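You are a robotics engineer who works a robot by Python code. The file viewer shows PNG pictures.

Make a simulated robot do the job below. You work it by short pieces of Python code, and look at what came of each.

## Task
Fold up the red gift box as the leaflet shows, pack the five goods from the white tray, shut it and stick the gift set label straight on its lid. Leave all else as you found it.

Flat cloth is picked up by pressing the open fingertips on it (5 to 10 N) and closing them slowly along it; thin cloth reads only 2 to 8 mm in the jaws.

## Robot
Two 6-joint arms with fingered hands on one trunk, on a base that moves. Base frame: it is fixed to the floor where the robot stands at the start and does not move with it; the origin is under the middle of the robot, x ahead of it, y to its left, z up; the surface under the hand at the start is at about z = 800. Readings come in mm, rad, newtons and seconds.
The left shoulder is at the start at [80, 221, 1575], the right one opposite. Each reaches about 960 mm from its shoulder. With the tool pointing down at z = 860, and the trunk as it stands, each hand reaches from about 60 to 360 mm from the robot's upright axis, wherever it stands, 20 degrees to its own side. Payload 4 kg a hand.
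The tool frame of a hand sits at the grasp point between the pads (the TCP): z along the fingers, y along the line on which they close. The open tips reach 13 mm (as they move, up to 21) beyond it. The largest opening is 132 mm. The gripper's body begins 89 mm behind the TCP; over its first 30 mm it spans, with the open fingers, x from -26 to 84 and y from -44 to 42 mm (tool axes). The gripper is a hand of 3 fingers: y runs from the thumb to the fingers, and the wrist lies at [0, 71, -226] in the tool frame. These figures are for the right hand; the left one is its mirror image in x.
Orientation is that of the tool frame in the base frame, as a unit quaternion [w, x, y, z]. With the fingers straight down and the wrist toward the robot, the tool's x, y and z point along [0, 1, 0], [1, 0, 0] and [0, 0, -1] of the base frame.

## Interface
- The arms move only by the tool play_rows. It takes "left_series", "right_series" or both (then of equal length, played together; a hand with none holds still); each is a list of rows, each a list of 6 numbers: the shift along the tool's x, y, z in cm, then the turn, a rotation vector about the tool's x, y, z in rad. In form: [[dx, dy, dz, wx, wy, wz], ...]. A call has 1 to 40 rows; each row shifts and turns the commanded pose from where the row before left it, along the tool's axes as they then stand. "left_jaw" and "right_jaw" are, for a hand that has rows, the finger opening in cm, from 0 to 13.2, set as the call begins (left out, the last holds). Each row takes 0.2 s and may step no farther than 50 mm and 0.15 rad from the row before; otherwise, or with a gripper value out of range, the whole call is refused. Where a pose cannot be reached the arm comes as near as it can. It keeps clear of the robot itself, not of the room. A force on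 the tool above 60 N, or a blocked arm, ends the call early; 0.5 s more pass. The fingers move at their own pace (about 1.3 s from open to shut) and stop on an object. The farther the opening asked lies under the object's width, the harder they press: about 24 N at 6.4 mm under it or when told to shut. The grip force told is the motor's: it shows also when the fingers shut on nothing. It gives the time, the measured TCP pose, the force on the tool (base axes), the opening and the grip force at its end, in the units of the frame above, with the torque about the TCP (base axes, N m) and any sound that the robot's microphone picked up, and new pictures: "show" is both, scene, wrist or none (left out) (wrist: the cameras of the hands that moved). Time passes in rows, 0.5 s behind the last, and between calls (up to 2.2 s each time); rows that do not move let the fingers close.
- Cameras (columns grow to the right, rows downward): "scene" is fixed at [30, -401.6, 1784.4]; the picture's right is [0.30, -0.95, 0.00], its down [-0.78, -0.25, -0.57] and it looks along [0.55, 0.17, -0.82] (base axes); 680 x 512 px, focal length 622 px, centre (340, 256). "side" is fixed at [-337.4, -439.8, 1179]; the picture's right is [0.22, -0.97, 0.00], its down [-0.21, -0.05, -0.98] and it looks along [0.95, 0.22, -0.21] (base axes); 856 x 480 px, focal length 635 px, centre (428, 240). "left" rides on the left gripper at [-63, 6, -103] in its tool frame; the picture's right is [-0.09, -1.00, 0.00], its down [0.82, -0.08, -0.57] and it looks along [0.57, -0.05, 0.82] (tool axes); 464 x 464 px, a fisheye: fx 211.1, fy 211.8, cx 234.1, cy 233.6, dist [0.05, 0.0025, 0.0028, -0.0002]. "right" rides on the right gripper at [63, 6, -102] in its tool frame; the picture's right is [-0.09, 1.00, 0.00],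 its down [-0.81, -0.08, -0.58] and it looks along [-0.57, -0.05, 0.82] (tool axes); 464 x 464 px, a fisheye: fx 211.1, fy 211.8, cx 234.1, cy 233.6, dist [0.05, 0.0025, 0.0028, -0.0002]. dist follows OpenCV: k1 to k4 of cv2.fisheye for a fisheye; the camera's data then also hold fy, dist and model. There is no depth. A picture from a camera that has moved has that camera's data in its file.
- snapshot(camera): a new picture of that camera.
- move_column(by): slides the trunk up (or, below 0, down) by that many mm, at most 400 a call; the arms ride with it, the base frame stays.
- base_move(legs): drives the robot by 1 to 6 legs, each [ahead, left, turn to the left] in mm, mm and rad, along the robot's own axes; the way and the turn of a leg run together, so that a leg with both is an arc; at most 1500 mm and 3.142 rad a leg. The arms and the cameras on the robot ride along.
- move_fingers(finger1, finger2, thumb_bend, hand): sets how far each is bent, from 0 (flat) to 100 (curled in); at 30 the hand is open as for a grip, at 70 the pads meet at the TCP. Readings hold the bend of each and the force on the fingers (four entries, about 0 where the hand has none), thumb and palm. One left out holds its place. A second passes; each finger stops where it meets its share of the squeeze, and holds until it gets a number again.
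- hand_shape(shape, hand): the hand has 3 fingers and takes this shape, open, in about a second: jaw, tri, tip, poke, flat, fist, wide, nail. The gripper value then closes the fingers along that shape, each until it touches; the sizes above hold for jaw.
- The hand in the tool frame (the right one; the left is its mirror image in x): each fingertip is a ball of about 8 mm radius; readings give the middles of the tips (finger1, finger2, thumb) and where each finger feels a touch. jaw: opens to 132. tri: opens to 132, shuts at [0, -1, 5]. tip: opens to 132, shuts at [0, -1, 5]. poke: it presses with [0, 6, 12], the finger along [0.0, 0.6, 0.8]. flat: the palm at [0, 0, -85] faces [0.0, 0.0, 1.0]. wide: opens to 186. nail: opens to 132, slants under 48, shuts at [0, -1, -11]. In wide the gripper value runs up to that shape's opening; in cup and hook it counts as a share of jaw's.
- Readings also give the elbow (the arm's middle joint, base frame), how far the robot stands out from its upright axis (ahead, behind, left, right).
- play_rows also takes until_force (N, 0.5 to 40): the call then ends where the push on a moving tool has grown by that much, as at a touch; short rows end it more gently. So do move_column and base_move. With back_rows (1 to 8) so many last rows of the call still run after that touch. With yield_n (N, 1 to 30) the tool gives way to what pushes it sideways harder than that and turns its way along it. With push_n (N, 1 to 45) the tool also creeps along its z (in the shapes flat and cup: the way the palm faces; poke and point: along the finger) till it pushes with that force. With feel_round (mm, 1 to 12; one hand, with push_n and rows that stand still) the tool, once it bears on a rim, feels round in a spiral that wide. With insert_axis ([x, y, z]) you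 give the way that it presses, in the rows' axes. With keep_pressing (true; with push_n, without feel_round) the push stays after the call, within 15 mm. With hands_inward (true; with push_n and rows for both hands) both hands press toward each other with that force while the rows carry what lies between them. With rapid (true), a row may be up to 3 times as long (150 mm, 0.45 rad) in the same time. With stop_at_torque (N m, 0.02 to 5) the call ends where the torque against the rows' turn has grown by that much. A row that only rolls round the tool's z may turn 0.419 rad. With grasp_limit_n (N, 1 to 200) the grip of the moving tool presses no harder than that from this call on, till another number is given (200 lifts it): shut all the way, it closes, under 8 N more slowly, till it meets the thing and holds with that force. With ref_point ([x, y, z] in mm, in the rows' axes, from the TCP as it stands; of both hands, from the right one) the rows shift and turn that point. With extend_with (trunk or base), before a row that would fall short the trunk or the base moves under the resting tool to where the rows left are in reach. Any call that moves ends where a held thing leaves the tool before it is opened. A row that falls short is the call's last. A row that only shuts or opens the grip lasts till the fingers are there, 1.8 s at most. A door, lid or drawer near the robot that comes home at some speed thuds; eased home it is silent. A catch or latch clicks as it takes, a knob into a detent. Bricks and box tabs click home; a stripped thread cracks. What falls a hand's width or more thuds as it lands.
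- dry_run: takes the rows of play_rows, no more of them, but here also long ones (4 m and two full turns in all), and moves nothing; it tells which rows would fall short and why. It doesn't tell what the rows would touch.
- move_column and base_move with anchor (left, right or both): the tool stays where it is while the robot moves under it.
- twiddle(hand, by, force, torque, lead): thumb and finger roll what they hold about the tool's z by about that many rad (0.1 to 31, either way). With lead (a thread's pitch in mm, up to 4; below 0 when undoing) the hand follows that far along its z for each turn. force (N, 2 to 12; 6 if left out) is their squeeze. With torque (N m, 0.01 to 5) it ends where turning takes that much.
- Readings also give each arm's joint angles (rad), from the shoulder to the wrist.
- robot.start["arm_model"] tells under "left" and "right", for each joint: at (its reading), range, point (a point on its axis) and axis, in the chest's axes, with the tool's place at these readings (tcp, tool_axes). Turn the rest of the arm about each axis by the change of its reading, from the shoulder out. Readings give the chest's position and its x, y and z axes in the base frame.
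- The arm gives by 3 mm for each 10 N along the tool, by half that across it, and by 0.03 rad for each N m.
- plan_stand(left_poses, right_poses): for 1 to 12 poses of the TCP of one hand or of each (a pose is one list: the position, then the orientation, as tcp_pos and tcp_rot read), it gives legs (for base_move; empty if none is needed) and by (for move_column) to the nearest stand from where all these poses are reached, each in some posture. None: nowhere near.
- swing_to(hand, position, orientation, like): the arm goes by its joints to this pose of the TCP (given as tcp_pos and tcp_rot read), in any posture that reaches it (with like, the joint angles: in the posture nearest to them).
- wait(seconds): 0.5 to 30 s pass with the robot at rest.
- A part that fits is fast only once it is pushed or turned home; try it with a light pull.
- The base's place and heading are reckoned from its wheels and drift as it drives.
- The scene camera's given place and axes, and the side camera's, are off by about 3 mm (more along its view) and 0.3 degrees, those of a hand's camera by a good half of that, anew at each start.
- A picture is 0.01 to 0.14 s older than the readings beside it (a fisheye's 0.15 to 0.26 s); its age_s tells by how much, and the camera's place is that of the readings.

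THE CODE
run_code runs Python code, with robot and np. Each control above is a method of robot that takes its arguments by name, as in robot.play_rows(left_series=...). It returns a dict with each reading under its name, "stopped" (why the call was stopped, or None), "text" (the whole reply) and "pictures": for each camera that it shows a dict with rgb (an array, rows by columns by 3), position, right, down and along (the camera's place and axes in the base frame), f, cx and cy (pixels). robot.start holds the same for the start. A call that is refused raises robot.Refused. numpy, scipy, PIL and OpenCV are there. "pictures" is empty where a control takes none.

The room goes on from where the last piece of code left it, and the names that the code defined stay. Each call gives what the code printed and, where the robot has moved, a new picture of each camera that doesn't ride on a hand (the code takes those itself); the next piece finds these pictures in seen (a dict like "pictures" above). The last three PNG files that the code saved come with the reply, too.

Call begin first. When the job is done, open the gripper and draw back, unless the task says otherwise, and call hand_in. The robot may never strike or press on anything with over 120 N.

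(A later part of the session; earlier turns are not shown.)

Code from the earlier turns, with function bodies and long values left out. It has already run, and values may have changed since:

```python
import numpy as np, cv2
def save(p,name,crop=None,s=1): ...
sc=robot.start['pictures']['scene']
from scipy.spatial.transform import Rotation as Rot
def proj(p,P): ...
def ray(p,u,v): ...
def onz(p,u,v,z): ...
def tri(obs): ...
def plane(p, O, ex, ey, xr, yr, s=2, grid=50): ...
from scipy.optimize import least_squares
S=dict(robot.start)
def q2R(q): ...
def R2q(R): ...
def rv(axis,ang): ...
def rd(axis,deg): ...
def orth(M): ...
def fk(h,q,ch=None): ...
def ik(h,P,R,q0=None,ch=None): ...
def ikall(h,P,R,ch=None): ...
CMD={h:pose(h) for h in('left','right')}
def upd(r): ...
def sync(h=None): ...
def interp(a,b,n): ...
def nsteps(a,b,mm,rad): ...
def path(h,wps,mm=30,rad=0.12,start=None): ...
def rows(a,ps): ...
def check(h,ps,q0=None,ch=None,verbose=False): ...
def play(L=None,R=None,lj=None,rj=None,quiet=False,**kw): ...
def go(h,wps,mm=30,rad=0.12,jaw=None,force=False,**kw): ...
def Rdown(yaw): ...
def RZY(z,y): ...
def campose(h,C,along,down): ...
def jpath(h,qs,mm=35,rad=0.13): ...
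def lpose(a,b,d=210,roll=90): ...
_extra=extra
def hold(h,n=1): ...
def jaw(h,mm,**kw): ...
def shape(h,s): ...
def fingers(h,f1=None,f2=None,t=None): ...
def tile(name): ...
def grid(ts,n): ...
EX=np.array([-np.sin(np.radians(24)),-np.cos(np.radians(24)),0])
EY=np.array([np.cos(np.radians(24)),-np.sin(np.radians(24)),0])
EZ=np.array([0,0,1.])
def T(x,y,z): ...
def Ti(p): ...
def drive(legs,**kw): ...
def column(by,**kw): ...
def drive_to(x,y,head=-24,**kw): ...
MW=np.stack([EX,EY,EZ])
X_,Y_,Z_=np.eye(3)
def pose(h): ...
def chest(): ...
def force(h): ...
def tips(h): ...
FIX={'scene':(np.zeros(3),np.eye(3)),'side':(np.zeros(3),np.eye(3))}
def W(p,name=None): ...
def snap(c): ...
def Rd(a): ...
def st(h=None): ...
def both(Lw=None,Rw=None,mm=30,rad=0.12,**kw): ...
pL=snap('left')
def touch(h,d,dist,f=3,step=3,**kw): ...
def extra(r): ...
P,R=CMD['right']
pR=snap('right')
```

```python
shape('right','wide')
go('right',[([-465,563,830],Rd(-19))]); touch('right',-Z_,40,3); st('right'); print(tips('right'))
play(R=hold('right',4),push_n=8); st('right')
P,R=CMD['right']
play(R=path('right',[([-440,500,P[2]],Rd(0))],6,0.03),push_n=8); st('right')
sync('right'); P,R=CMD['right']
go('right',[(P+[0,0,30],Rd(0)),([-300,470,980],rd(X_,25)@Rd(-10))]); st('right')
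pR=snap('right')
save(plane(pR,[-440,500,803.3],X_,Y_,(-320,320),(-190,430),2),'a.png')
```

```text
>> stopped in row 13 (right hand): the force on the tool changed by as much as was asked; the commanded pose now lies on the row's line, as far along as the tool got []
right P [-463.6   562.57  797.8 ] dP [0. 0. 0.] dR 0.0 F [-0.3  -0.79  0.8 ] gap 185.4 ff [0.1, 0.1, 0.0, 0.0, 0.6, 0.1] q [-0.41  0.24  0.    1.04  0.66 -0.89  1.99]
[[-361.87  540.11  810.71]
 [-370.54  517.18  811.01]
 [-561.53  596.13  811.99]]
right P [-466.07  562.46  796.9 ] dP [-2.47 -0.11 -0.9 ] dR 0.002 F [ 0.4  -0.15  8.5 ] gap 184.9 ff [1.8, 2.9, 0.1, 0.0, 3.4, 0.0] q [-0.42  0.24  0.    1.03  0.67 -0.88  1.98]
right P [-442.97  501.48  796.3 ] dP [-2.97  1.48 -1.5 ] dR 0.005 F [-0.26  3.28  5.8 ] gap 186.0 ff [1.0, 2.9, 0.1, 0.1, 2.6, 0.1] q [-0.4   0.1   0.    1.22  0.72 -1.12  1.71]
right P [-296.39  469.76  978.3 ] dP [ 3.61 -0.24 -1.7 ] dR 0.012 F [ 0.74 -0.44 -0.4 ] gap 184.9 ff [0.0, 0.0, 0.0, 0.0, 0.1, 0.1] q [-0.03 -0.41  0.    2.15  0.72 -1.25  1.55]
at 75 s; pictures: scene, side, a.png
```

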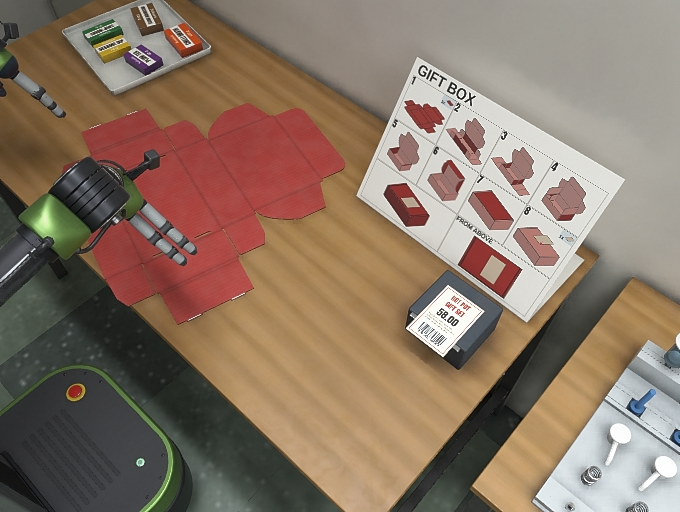

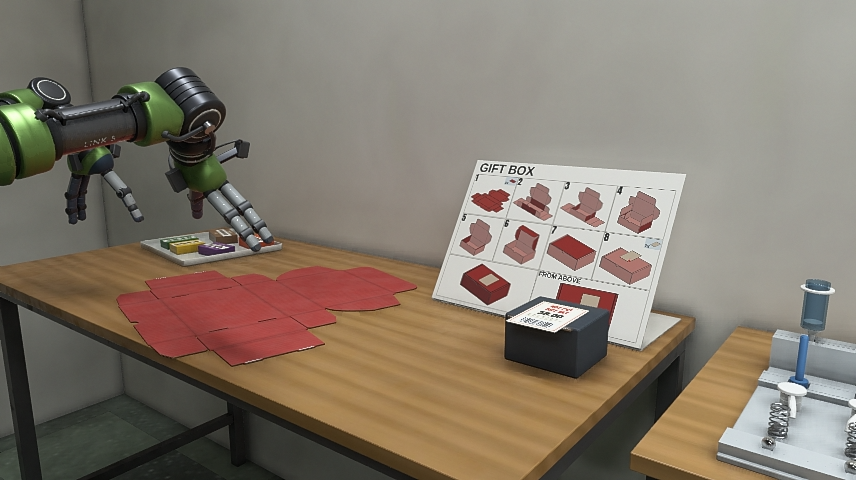

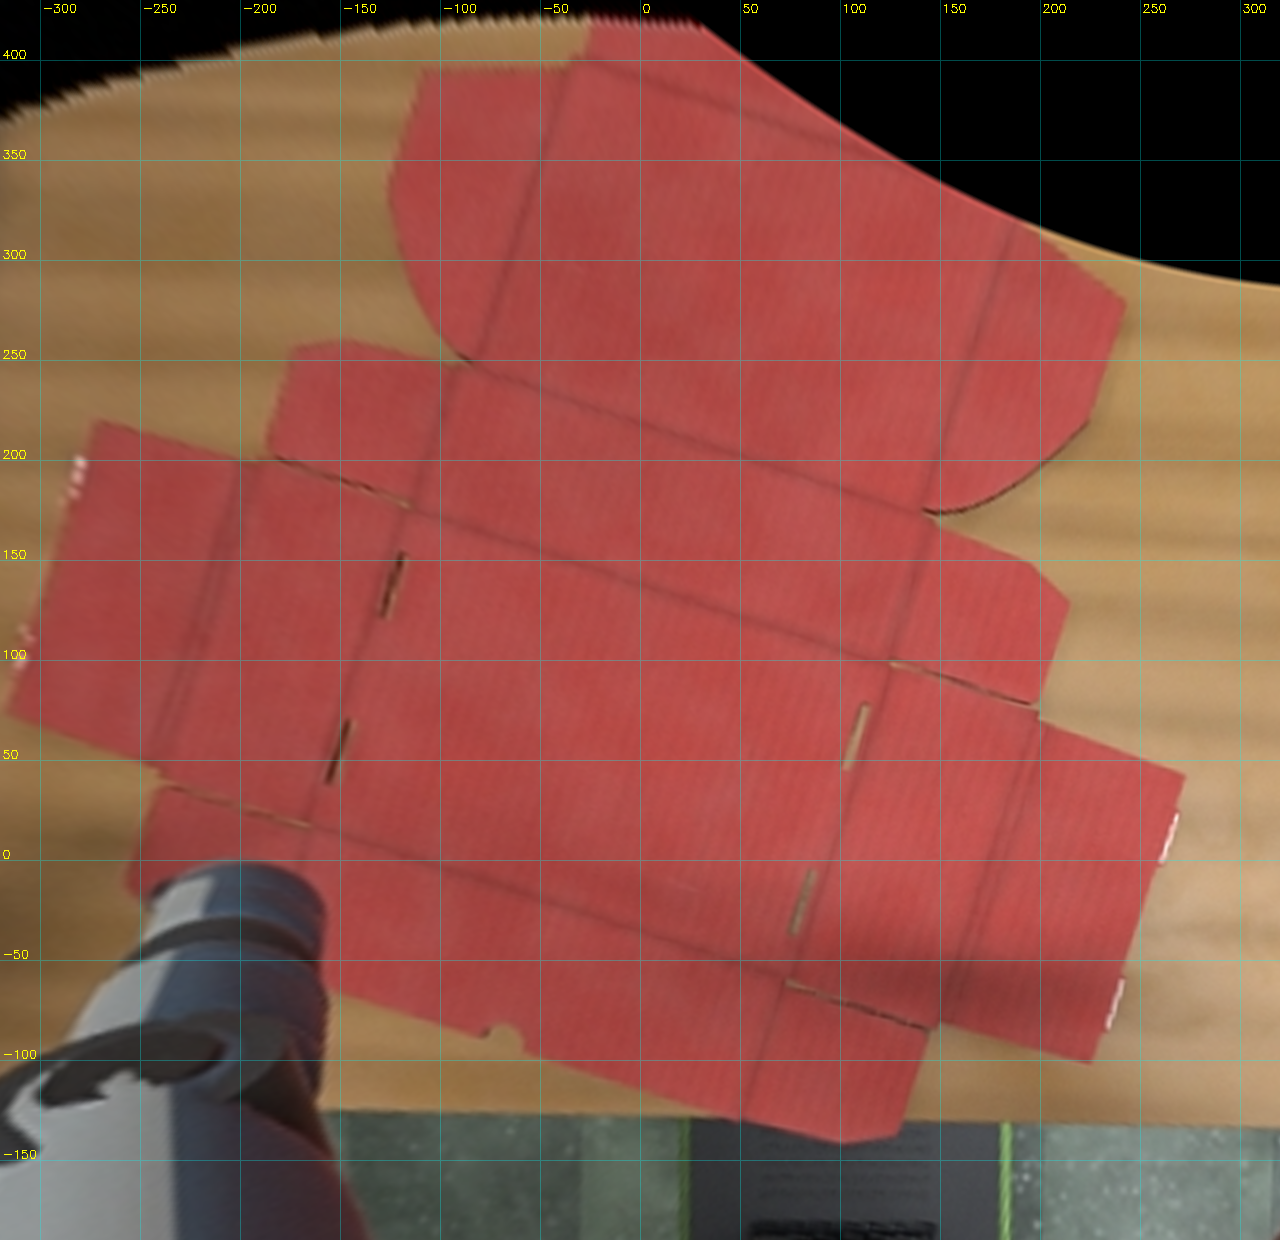

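```python
shape('right','jaw')
VIEWS=[]
def grab(c):
    p=snap(c); p['name']=c
    if c in('left','right'): p['tool']=pose(c)
    VIEWS.append(p); return p
for Pw,Rw in [([-330,560,900],rd(X_,30)@Rd(-10)),([-380,640,960],rd(X_,35)@Rd(10)),([-330,520,930],rd(Y_,20)@Rd(-50)),([-360,520,900],rd(X_,15)@rd(Y_,-25)@Rd(50))]:
    try: go('right',[(Pw,Rw)]); play(R=hold('right',2)); grab('right')
    except RuntimeError as e: print(e)
go('right',[([-120,380,1000],rd(X_,10)@Rd(-20))])
for Pw,Rw in [([-560,580,900],rd(X_,30)@Rd(190)),([-480,660,960],rd(X_,35)@Rd(170)),([-600,540,930],rd(Y_,-20)@Rd(230)),([-560,540,900],rd(X_,15)@rd(Y_,25)@Rd(130))]:
    try: go('left',[(Pw,Rw)]); play(L=hold('left',2)); grab('left')
    except RuntimeError as e: print(e)
go('left',[([-780,400,1000],rd(X_,10)@Rd(200))])
grab('scene');grab('side')
save(grid([v['rgb'] for v in VIEWS[:-2]],3),'a.png')
BO=np.array([-463,559,803.]); BR=rd(Z_,-18.3)
save(plane(VIEWS[0],BO,BR[:,0],BR[:,1],(0,310),(-170,170),4,10),'b.png')
save(plane(VIEWS[1],BO,BR[:,0],BR[:,1],(0,310),(70,410),4,10),'c.png')
```

```text
at 106 s; pictures: scene, side, a.png, b.png, c.png
```

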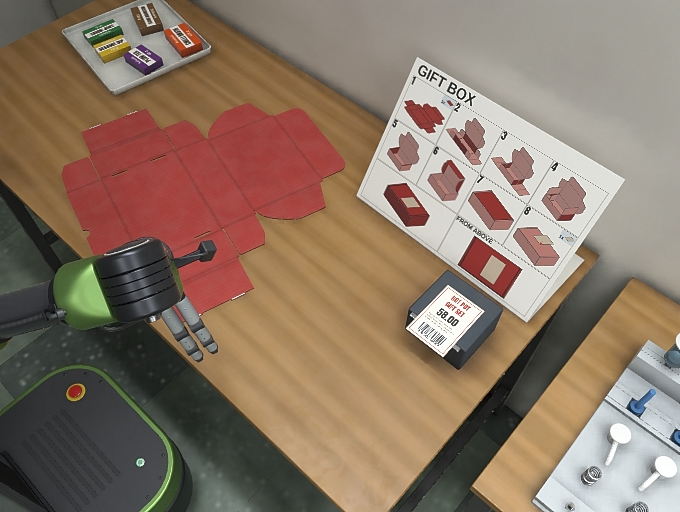

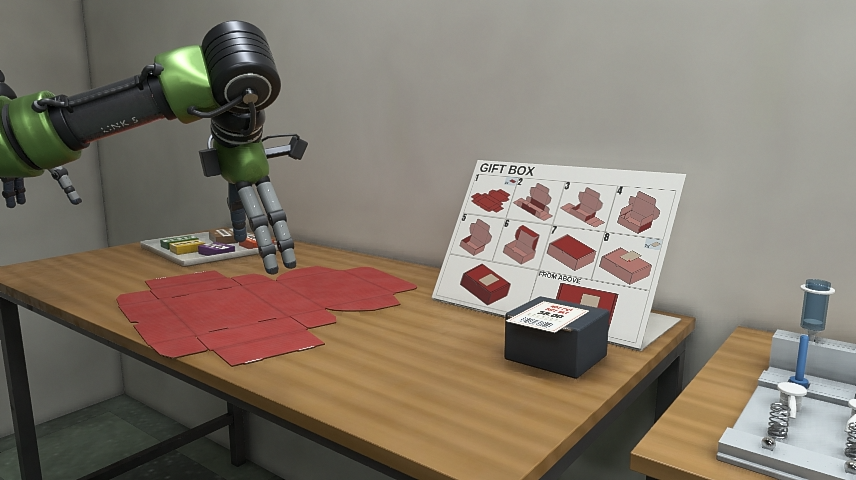

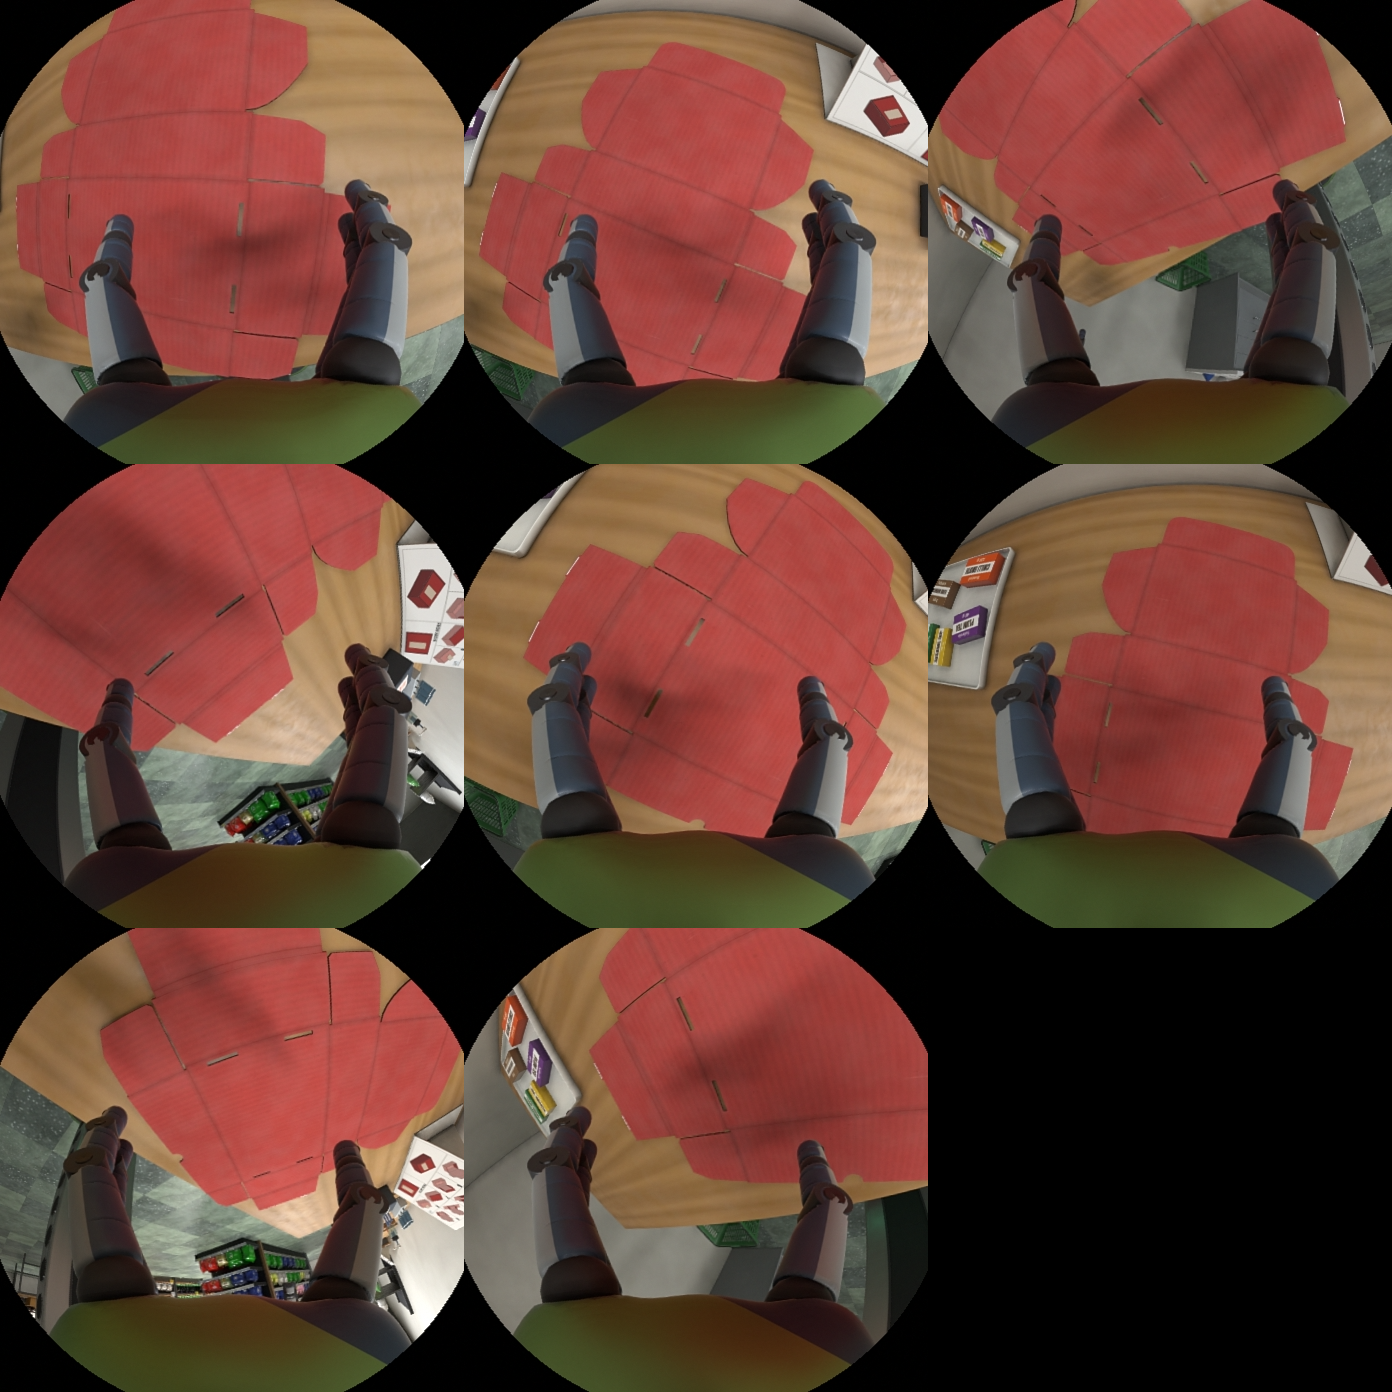

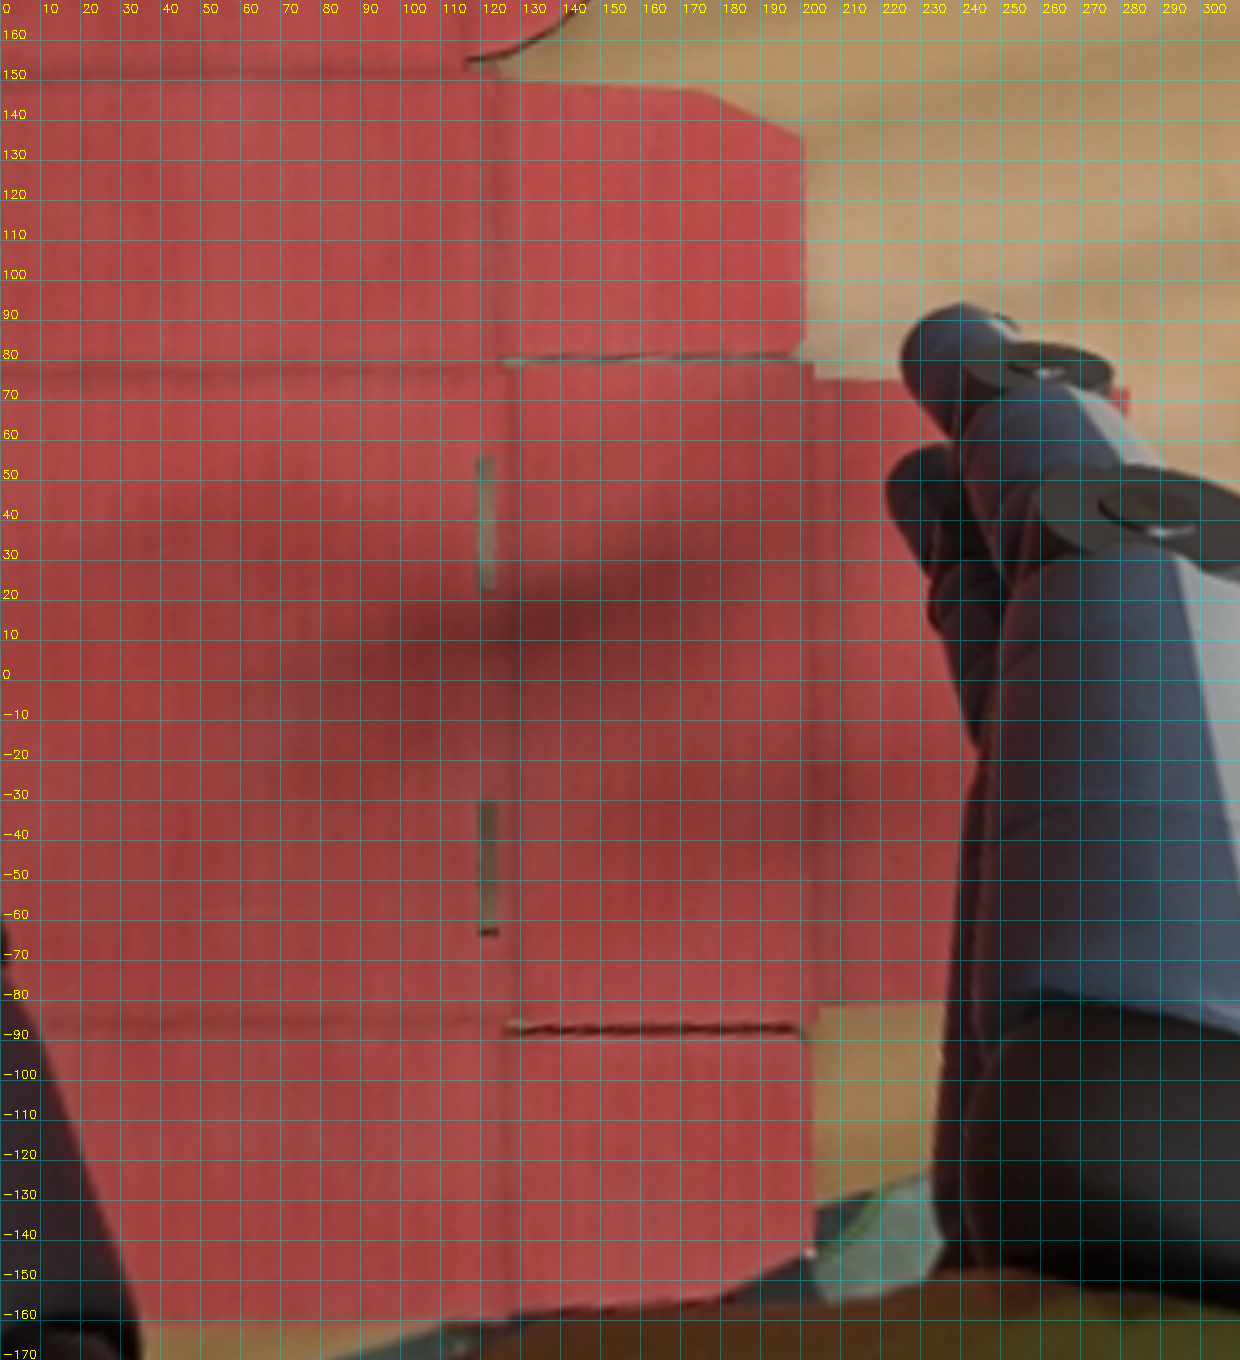

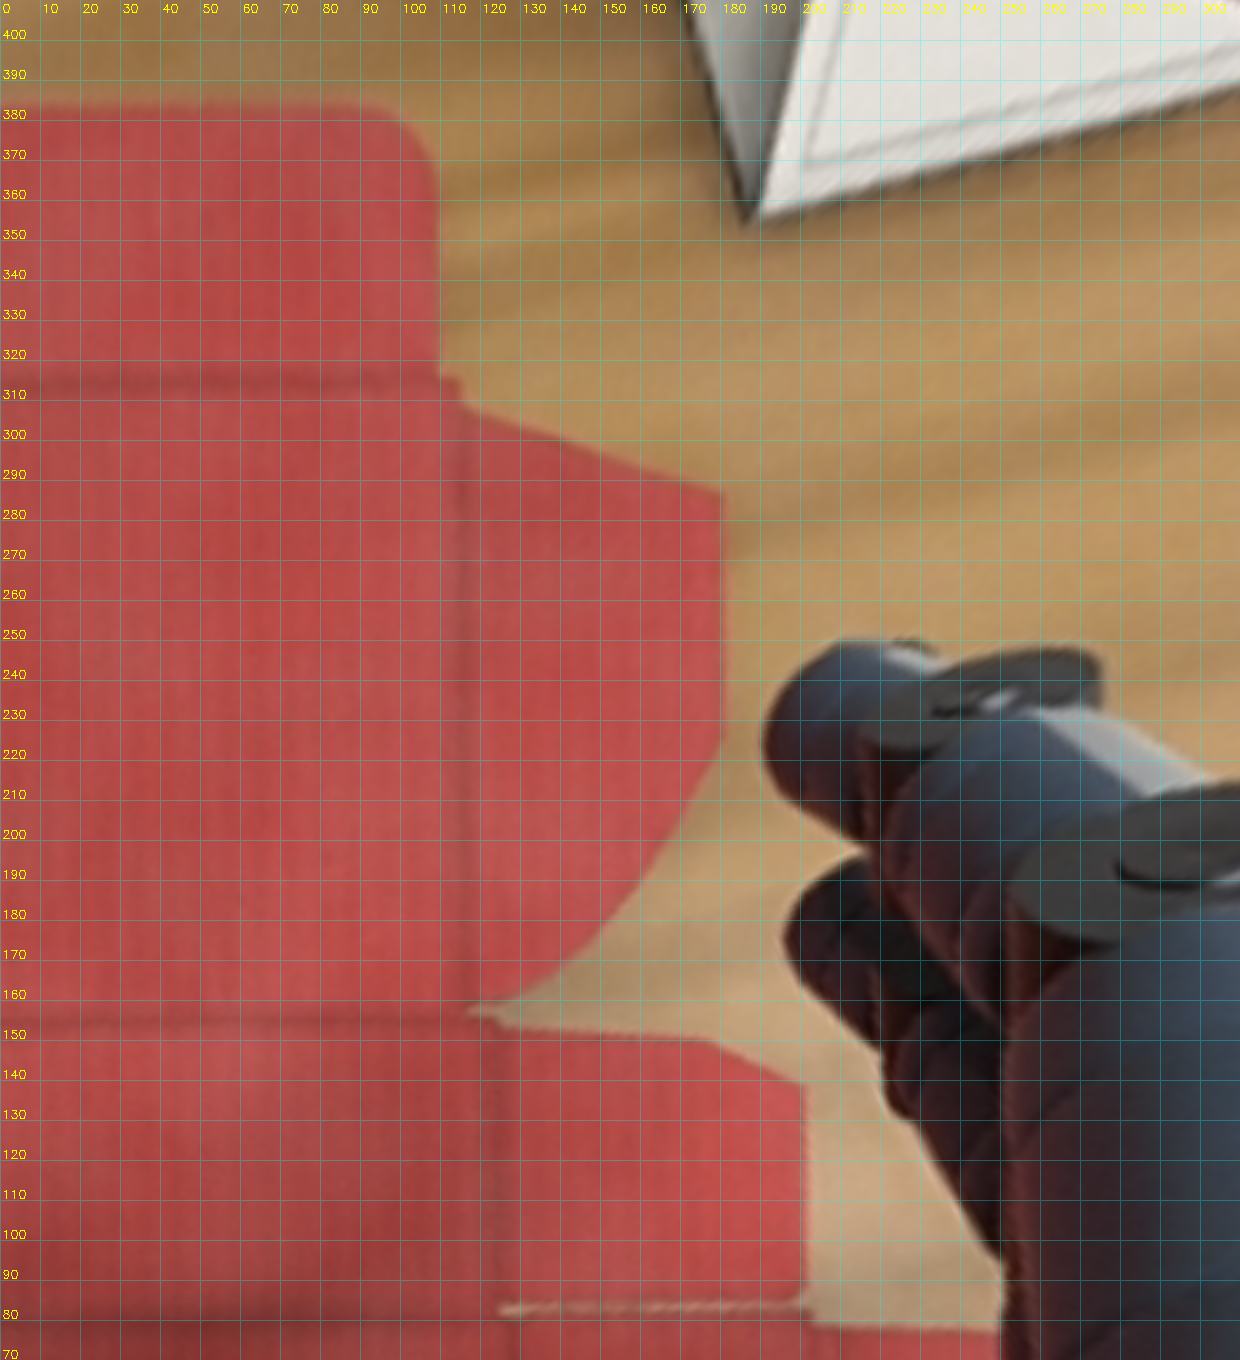

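```python
def mir(pts): return [(-u,v) for u,v in pts]
def sym(pts): return pts+mir(pts[::-1])
def flipv(pts): return [(u,-v) for u,v in pts]
BW,BD,HW,FW=125.,81.,74.5,122.
ear=[(122,84),(196,85),(199.5,88),(199.5,139),(174,151),(122,153)]
lfl=[(114,159),(125,161),(140,171),(160,195),(179,227),(179,288),(114,310)]
# name:(parent, hinge point, hinge axis, outline)
PAN={'base':(None,None,None,sym([(125,-81),(125,81)])),
 'F':('base',(0,-81),(-1,0),[(-122,-81),(122,-81),(122,-155.5),(10,-155.5),(7,-148.5),(0,-145.5),(-7,-148.5),(-10,-155.5),(-122,-155.5)]),
 'B':('base',(0,81),(1,0),sym([(122,81),(122,156)])),
 'FR':('F',(122,0),(0,-1),flipv(ear)),'FL':('F',(-122,0),(0,1),mir(flipv(ear))),
 'BR':('B',(122,0),(0,-1),ear),'BL':('B',(-122,0),(0,1),mir(ear)),
 'lid':('B',(0,156),(1,0),sym([(114,156),(114,316)])),
 'tuck':('lid',(0,316),(1,0),sym([(109,316),(109,365),(106,375),(99,382),(89,385)])),
 'LR':('lid',(114,0),(0,-1),lfl),'LL':('lid',(-114,0),(0,1),mir(lfl))}
for s,n in((1,'R'),(-1,'L')):
    f=(lambda p:p) if s>0 else mir
    PAN['S'+n]=('base',(125*s,0),(0,-s),f([(125,-82.5),(200.5,-82.5),(200.5,82.5),(125,82.5)]))
    PAN['T'+n]=('S'+n,(200.5*s,0),(0,-s),f([(200.5,-79),(206.5,-79),(206.5,79),(200.5,79)]))
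    PAN['I'+n]=('T'+n,(206.5*s,0),(0,-s),f([(206.5,-79),(280,-76),(280,76),(206.5,79)]))
BOX=dict(x=-463.,y=555.,yaw=-18.,**{k:0. for k in PAN if k!='base'})
def frames(B):
    F={}
    R0=rd(Z_,B['yaw'])@rd(X_,B.get('rx',0))@rd(Y_,B.get('ry',0)); F['base']=(R0,np.array([B['x'],B['y'],B.get('z',801.5)]))
    for k,(par,hp,ax,_) in PAN.items():
        if par is None: continue
        R,t=F[par]; ang=B[k]
        if k[0]=='T': ang=B['I'+k[1]]/2
        if k[0]=='I': ang=B[k]/2
        Ri=rd([ax[0],ax[1],0],ang); p=np.array([hp[0],hp[1],0.])
        F[k]=(R@Ri,R@(p-Ri@p)+t)
    return F
def pt(k,u,v,w=0,B=None):
    R,t=frames(B or BOX)[k]; return R@np.array([u,v,w],float)+t
def bx(u,v,w): return rd(Z_,BOX['yaw'])@np.array([u,v,0.])+[BOX['x'],BOX['y'],800+w]
def bxi(p): return rd(Z_,-BOX['yaw'])@(np.asarray(p)-[BOX['x'],BOX['y'],800])
def bR(R): return rd(Z_,BOX['yaw'])@R
def overlay(p,B=None,crop=None,s=2,col=(255,255,0),pts=None,draw=True):
    B=B or BOX; F=frames(B); a=p['rgb']
    if crop=='auto':
        uv=np.vstack([proj(p,np.array([[u,v,0] for u,v in PAN[k][3]])@F[k][0].T+F[k][1]) for k in PAN])
        lo=np.nanmin(uv,0)-20; hi=np.nanmax(uv,0)+20
        crop=(int(max(lo[0],0)),int(max(lo[1],0)),int(min(hi[0],a.shape[1])),int(min(hi[1],a.shape[0])))
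        s=round(min(1300/(crop[2]-crop[0]),1100/(crop[3]-crop[1])),1); print('crop',crop,s)
    crop=crop or (0,0,a.shape[1],a.shape[0])
    im=cv2.resize(np.ascontiguousarray(a[crop[1]:crop[3],crop[0]:crop[2]]),None,fx=s,fy=s,interpolation=cv2.INTER_CUBIC)
    ov=im.copy()
    tr=lambda uv:((uv-crop[:2]+0.5)*s-0.5)
    if draw:
      for k in PAN:
        o=np.array([[u,v,1.5] for u,v in PAN[k][3]]); o=np.vstack([np.linspace(o[i],o[(i+1)%len(o)],12) for i in range(len(o))])
        uv=tr(proj(p,o@F[k][0].T+F[k][1]))
        if np.isfinite(uv).all(): cv2.polylines(ov,[np.int32(uv*16)],False,col,1,cv2.LINE_AA,4)
    im=cv2.addWeighted(ov,0.6,im,0.4,0)
    if pts is not None:
        for uv in tr(proj(p,np.array(pts))): cv2.circle(im,tuple(np.int32(uv)),3,(0,255,255),-1)
    return im
from scipy.ndimage import map_coordinates
def redness(p):
    a=p['rgb'].astype(float); return (a[...,0]-a[...,1])/(a.sum(-1)+30)
# outline samples of the flat blank (outer edges only)
def outer_samples():
    polys=[np.array(PAN[k][3],np.float32) for k in PAN]; out=[]
    for k in PAN:
        o=np.array(PAN[k][3],float)
        for i in range(len(o)):
            a,b=o[i],o[(i+1)%len(o)]; L=np.linalg.norm(b-a)
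            if L<20: continue
            for f in np.arange(5,L-4,8)/L:
                c=a+(b-a)*f; n=np.array([b[1]-a[1],a[0]-b[0]])/L
                if cv2.pointPolygonTest(o.astype(np.float32),tuple(c+n),False)>0: n=-n
                if all(cv2.pointPolygonTest(q,tuple(c+n*d),False)<0 for q in polys for d in(2,6,12)): out.append((c,n,k))
    return out
OS=outer_samples(); OC=np.array([np.r_[c,1.5] for c,n,k in OS]); ON=np.array([np.r_[n,0] for c,n,k in OS])
def corr(p,c):
    p=dict(p); Rc=np.stack([p['right'],p['down'],p['along']],1)
    p['position']=p['position']+Rc@c[:3]; Rn=Rc@Rot.from_rotvec(c[3:6]/1000).as_matrix()
    p['right'],p['down'],p['along']=Rn.T; return p
names=['left','right','scene','side']
def unpack(x): return {n:x[5+6*i:11+6*i] for i,n in enumerate(names)}
def world(x,C): return (C*[1+x[3]/1000,1+x[4]/1000,1])@rd(Z_,x[2]).T+[x[0],x[1],801.5]
x=np.r_[-463,555,-18,0,0,np.zeros(24)]
for it,rng in enumerate([12,8,4,3]):
    obs=[]
    for v in VIEWS:
        p=corr(v,unpack(x)[v['name']]); rn=redness(v); R_=v['rgb'][...,0].astype(float); G_=v['rgb'][...,1].astype(float)
        ds=np.arange(-rng-4,rng+4.01,0.25)
        for i in range(len(OC)):
            Pw=world(x,OC[i]+ds[:,None]*ON[i]); uv=proj(p,Pw)
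            if not np.isfinite(uv).all() or uv.min()<2 or uv[:,0].max()>rn.shape[1]-3 or uv[:,1].max()>rn.shape[0]-3: continue
            if (Pw[-1]-Pw[0])@(p['position']-Pw[0])>0: continue   # side face visible
            g=map_coordinates(G_,[uv[:,1],uv[:,0]],order=1); r=map_coordinates(rn,[uv[:,1],uv[:,0]],order=1)
            if r[:6].mean()<0.25 or not(0.06<r[-6:].mean()<0.16) or g[-6:].mean()<95: continue
            m=(g[:6].mean()+g[-6:].mean())/2; j=np.where((g[:-1]<m)&(g[1:]>=m))[0]
            if len(j)!=1: continue
            j=j[0]; e=uv[j]+(uv[j+1]-uv[j])*(m-g[j])/(g[j+1]-g[j])
            tg=proj(p,world(x,OC[i]+np.cross(Z_,ON[i])))-proj(p,world(x,OC[i])); nn=np.array([-tg[1],tg[0]])/np.linalg.norm(tg)
            obs.append((id(v),i,e,nn))
    grp=[(v,np.array([o[1] for o in obs if o[0]==id(v)],int),np.array([o[2] for o in obs if o[0]==id(v)]),np.array([o[3] for o in obs if o[0]==id(v)])) for v in VIEWS]
    def res(x):
        c=unpack(x); r=[((proj(corr(v,c[v['name']]),world(x,OC[ii]))-e)*nn).sum(1) for v,ii,e,nn in grp if len(ii)]
        pri=[c[n]/np.array([2,2,2,3,3,3.] if n in('left','right') else [4,4,5,7,7,7.])*2 for n in names]
        return np.concatenate(r+pri)
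    s=least_squares(res,x,loss='soft_l1'); x=s.x; print(len(obs),np.sqrt(np.mean(s.fun**2)),x[:5],[len(g[1]) for g in grp])
CAL=unpack(x); print(CAL)
BOX.update(x=x[0],y=x[1],yaw=x[2])
save(overlay(corr(VIEWS[0],CAL['right']),s=2.5),'a.png'); save(overlay(corr(VIEWS[4],CAL['left']),s=2.5),'b.png'); save(overlay(corr(VIEWS[-2],CAL['scene']),crop='auto'),'c.png')
```

```text
1093 0.6451060823072032 [-461.28  552.51  -17.61    5.94    1.67] [127, 144, 96, 61, 155, 126, 70, 72, 146, 96]
1172 0.5959374280324723 [-461.06  552.46  -17.63    6.09    1.75] [130, 144, 102, 69, 164, 129, 104, 76, 151, 103]
1125 0.5789881166658448 [-460.88  552.68  -17.61    6.4     2.19] [127, 146, 98, 79, 167, 128, 86, 78, 149, 67]
1073 0.5654562626156894 [-460.87  552.79  -17.61    6.27    2.42] [117, 144, 91, 78, 166, 126, 72, 78, 148, 53]
{'left': array([-0.15,  1.98, -2.16, -0.37,  2.75,  3.96]), 'right': array([ 0.87, -0.89,  0.28, -4.98, -0.04, -3.21]), 'scene': array([ 0.58,  0.66,  0.24, -4.02, -1.05, -4.44]), 'side': array([ 0.4 , -0.08, -0.93,  0.53,  2.18,  0.02])}
crop (41, 82, 364, 343) 4.0
at 106 s; pictures: a.png, b.png, c.png
```

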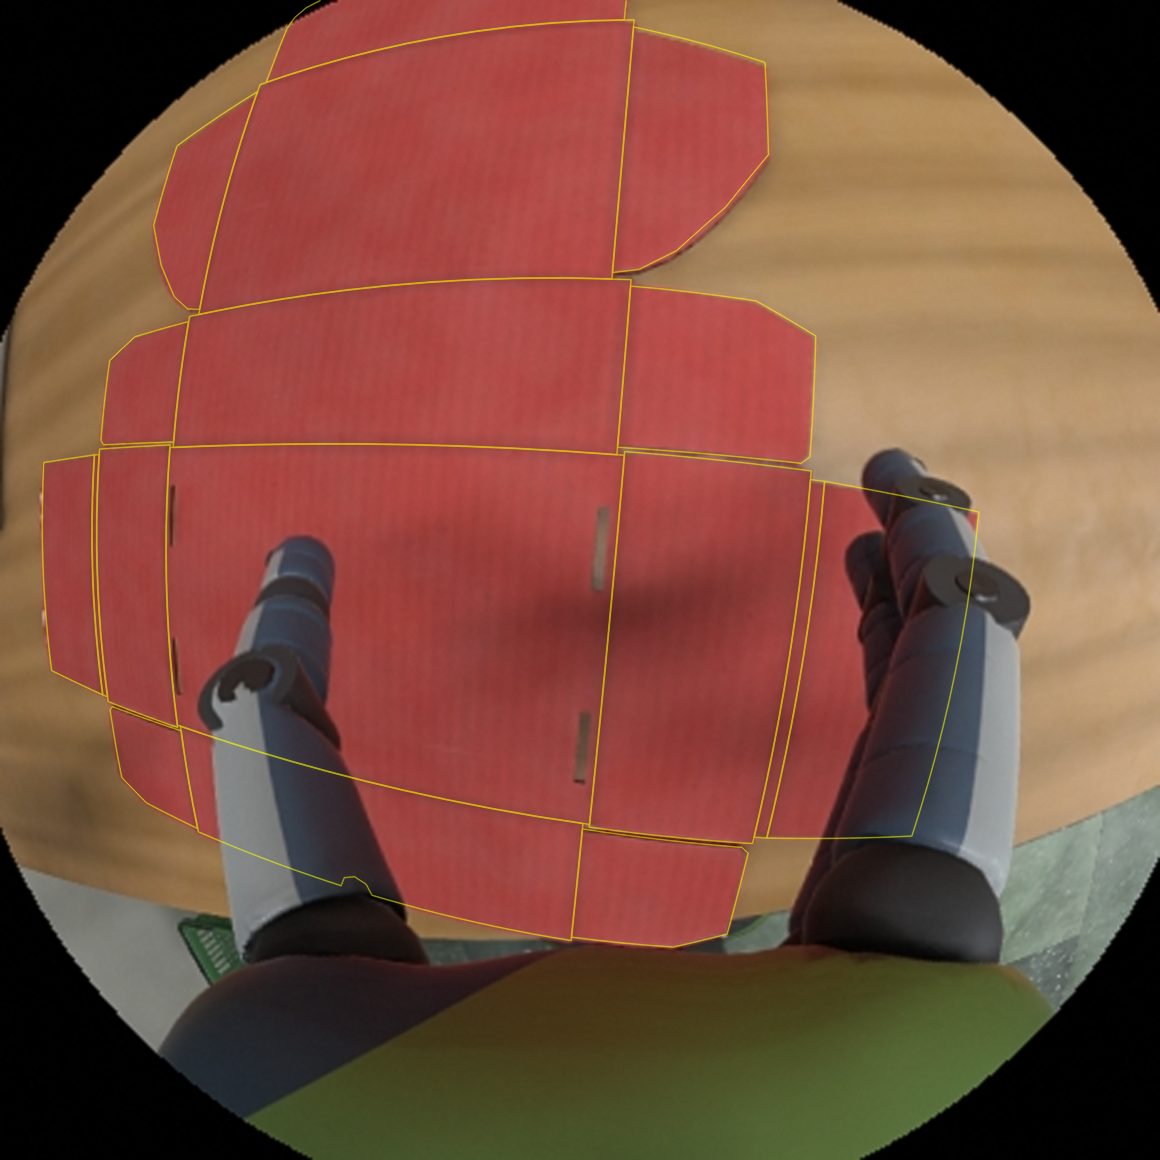

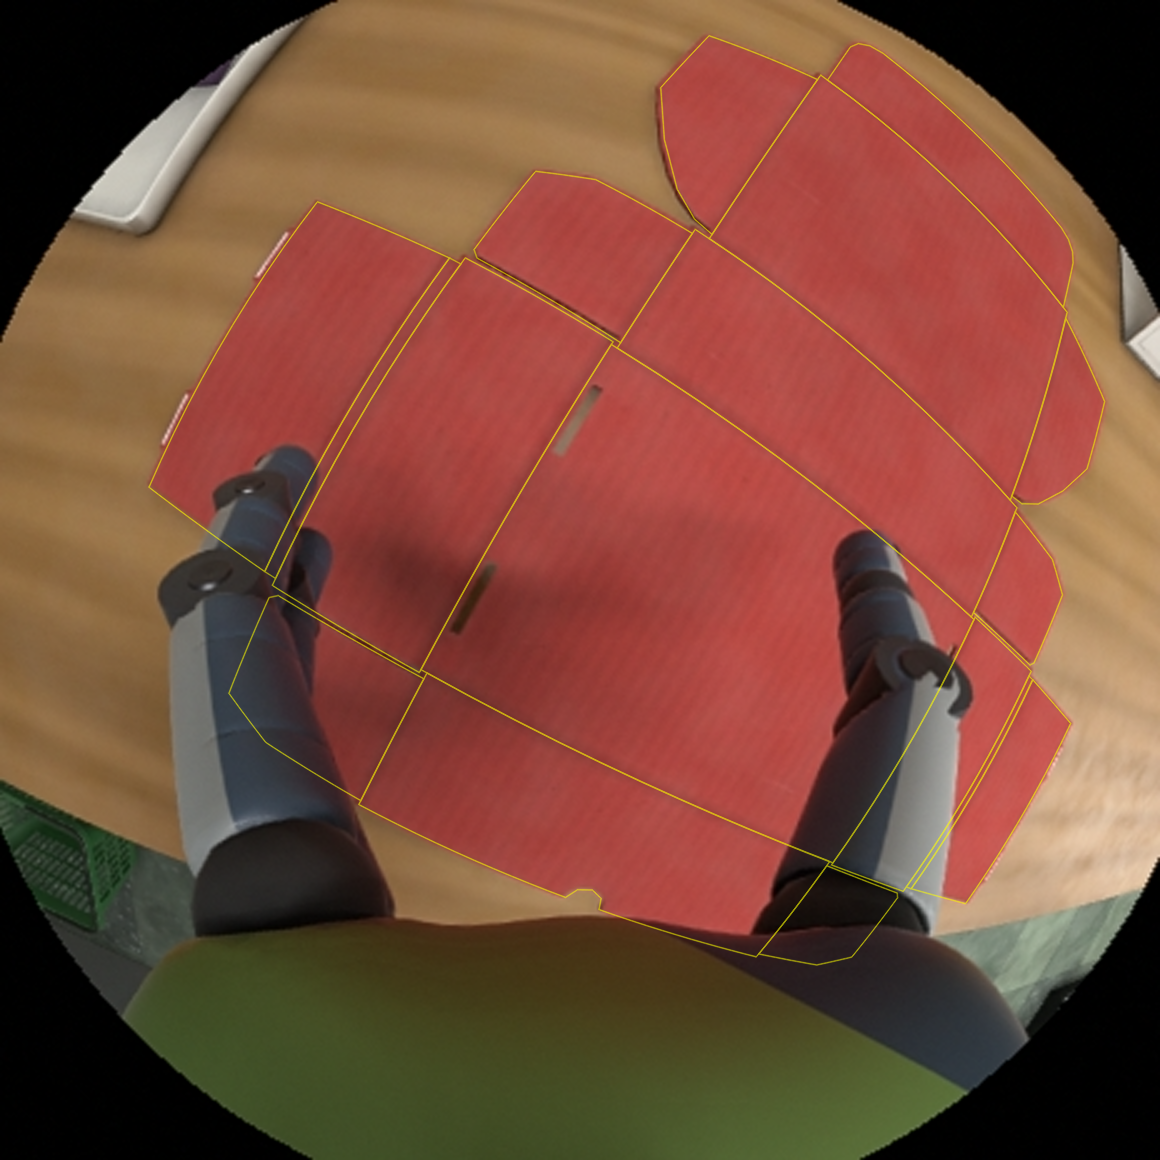

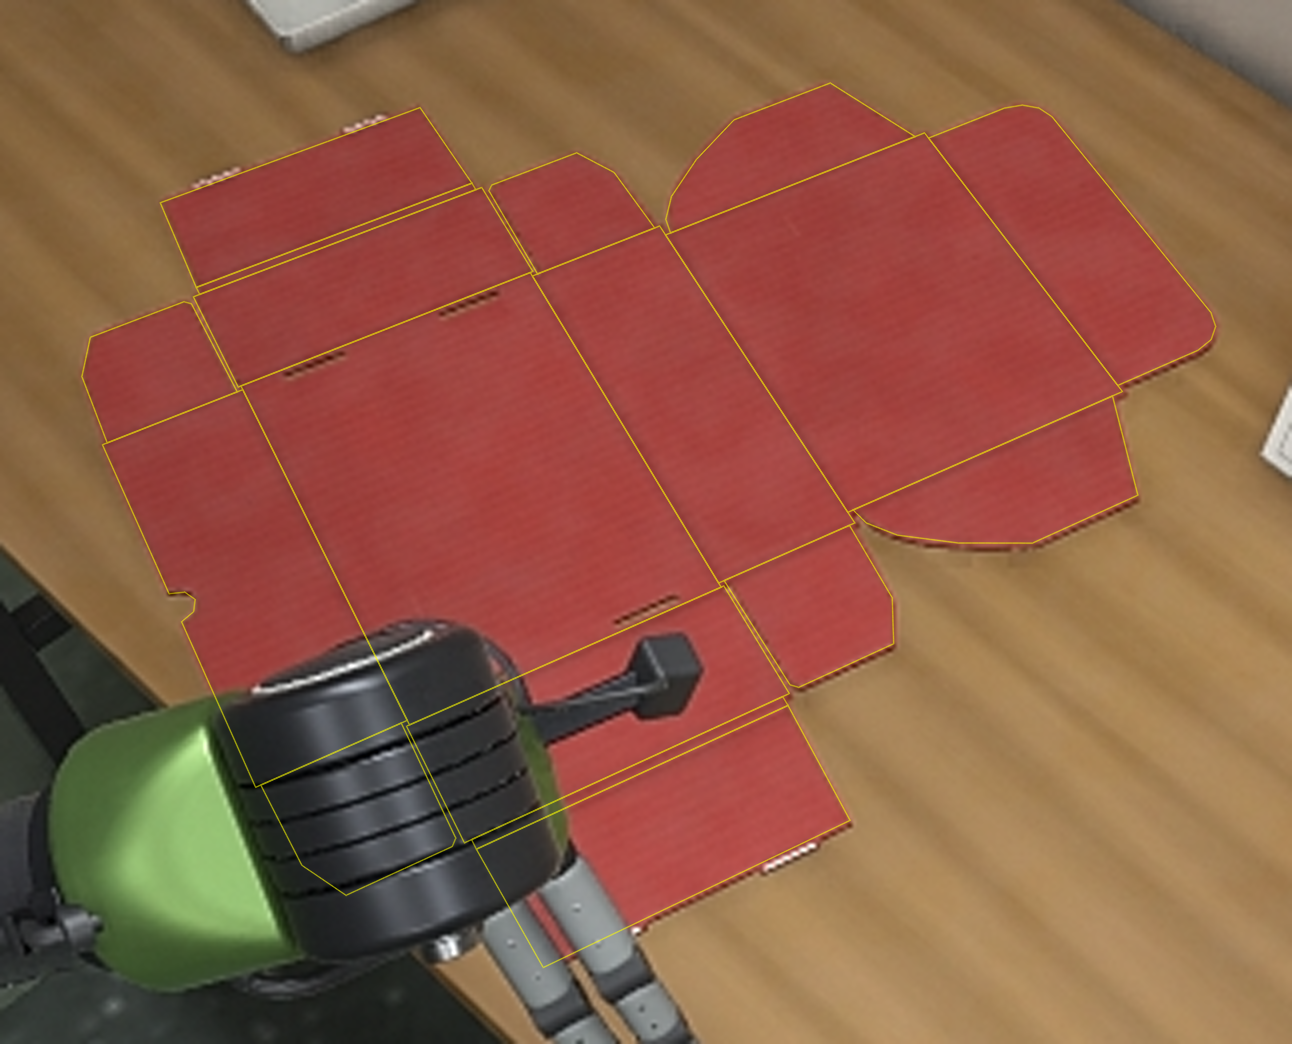

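```python
def snap(c):
    p=corr(W(robot.snapshot(camera=c)['pictures'][c]),CAL[c]); p['name']=c; return p
def Rb(a): return bR(Rd(a))
print(bx(-60,-175,20),bx(80,50,20))
for h,Pp,a in [('left',bx(-60,-175,5),-90),('left',bx(-60,-60,70),-90),('left',bx(-60,-140,5),90),('right',bx(60,-175,5),-90),('right',bx(60,-140,5),90),('right',bx(80,50,15),0)]:
    print(h,a,[(o[0],round(o[2],2)) for o in ikall(h,Pp,Rb(a))])
```

```text
[-570.99  404.14  820.  ] [-369.5   576.26  820.  ]
left -90 []
left -90 []
left 90 []
right -90 [(array([-0.99, -0.15,  0.  ,  1.51, -0.71, -1.23, -1.65]), np.float64(0.78)), (array([-0.99, -0.15,  0.  ,  1.51,  2.43,  1.23,  1.49]), np.float64(0.43))]
right 90 [(array([-0.54,  0.09,  0.  ,  1.26,  0.52, -1.81,  0.85]), np.float64(0.19)), (array([-0.54,  0.09,  0.  ,  1.26, -2.62,  1.81, -2.29]), np.float64(0.19))]
right 0 [(array([-0.19,  0.19,  0.  ,  1.15, -2.44,  1.08, -1.33]), np.float64(0.42)), (array([-0.19,  0.19,  0.  ,  1.15,  0.7 , -1.08,  1.81]), np.float64(0.92))]
at 106 s; pictures: none, as the robot has not moved
```

```python
def swing(h,P,R,like=None):
    kw={} if like is None else dict(like=[float(v) for v in like])
    r=upd(robot.swing_to(hand=h,position=[float(v) for v in MW.T@np.asarray(P,float)],orientation=R2q(MW.T@R),**kw))
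    if r['stopped'] or extra(r): print(r['stopped'],extra(r))
    CMD[h]=(np.asarray(P,float),R)
    if r['stopped']: sync(h)
    return r
def K(h): return 'L' if h=='left' else 'R'
def press(h,n,keep=True):
    r=play(**{K(h):hold(h,4)},push_n=n,keep_pressing=keep); sync(h); return r
Pp=bx(35,-200,150)
sol=ikall('right',Pp,Rb(-90)); print(sol)
like=[s[0] for s in sol if s[0][5]<0][0]
swing('right',Pp,Rb(-90),like); st('right')
shape('right','nail'); jaw('right',30)
go('left',[(bx(-85,40,60),Rb(180))],jaw=10); touch('left',-Z_,55,2); press('left',8); st('left'); print(tips('left'))
go('right',[(bx(35,-145,25),Rb(-90))]); st('right'); print(S['right_fingertips'],[bxi(t) for t in tips('right')])
save(overlay(snap('right'),s=2.5),'a.png')
```

```text
[(array([-1.08, -0.14,  0.  ,  1.93, -0.68, -1.62, -1.85]), np.float64(2.36180564992027e-13), np.float64(0.38586633013913696)), (array([-1.08, -0.14,  0.  ,  1.93,  2.46,  1.62,  1.29]), np.float64(2.7377484972890026e-13), np.float64(0.3858247021215022))]
right P [-489.22  351.4   950.  ] dP [-1.22 -0.18  0.  ] dR 0.004 F [-0.61  0.39 -0.1 ] gap 131.9 ff [0.0, 0.1, 0.1, 0.1, 0.0, 0.0] q [-1.1  -0.14  0.    1.93 -0.69 -1.63 -1.84]
  >> stopped in row 17 (left hand): the force on the tool changed by as much as was asked; the commanded pose now lies on the row's line, as far along as the tool got []
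left P [-529.52  616.96  817.1 ] dP [0. 0. 0.] dR 0.0 F [-0.22 -3.93  9.9 ] gap 11.4 ff [0.0, 2.2, 0.1, 0.0, 7.9, 0.0] q [-0.12  0.44  0.    0.8   0.7  -1.43  1.22]
[[-538.56  632.6   812.82]
 [-545.79  610.13  811.85]
 [-517.02  613.37  813.02]]
right P [-472.58  404.01  824.5 ] dP [-1.22  0.01 -0.5 ] dR 0.004 F [-0.42 -0.29  0.  ] gap 29.9 ff [0.1, 0.0, 0.0, 0.0, 0.1, 0.0] q [-0.94 -0.09  0.    1.51 -0.69 -1.25 -1.74]
[[12.4, 23.2, -11.3], [-11.2, 23.3, -10.0], [0.2, -24.3, -11.9]] [array([  46.21, -168.51,   35.92]), array([  22.62, -168.63,   34.55]), array([  34.  , -121.01,   36.32])]
at 123 s; pictures: scene, side, a.png
```

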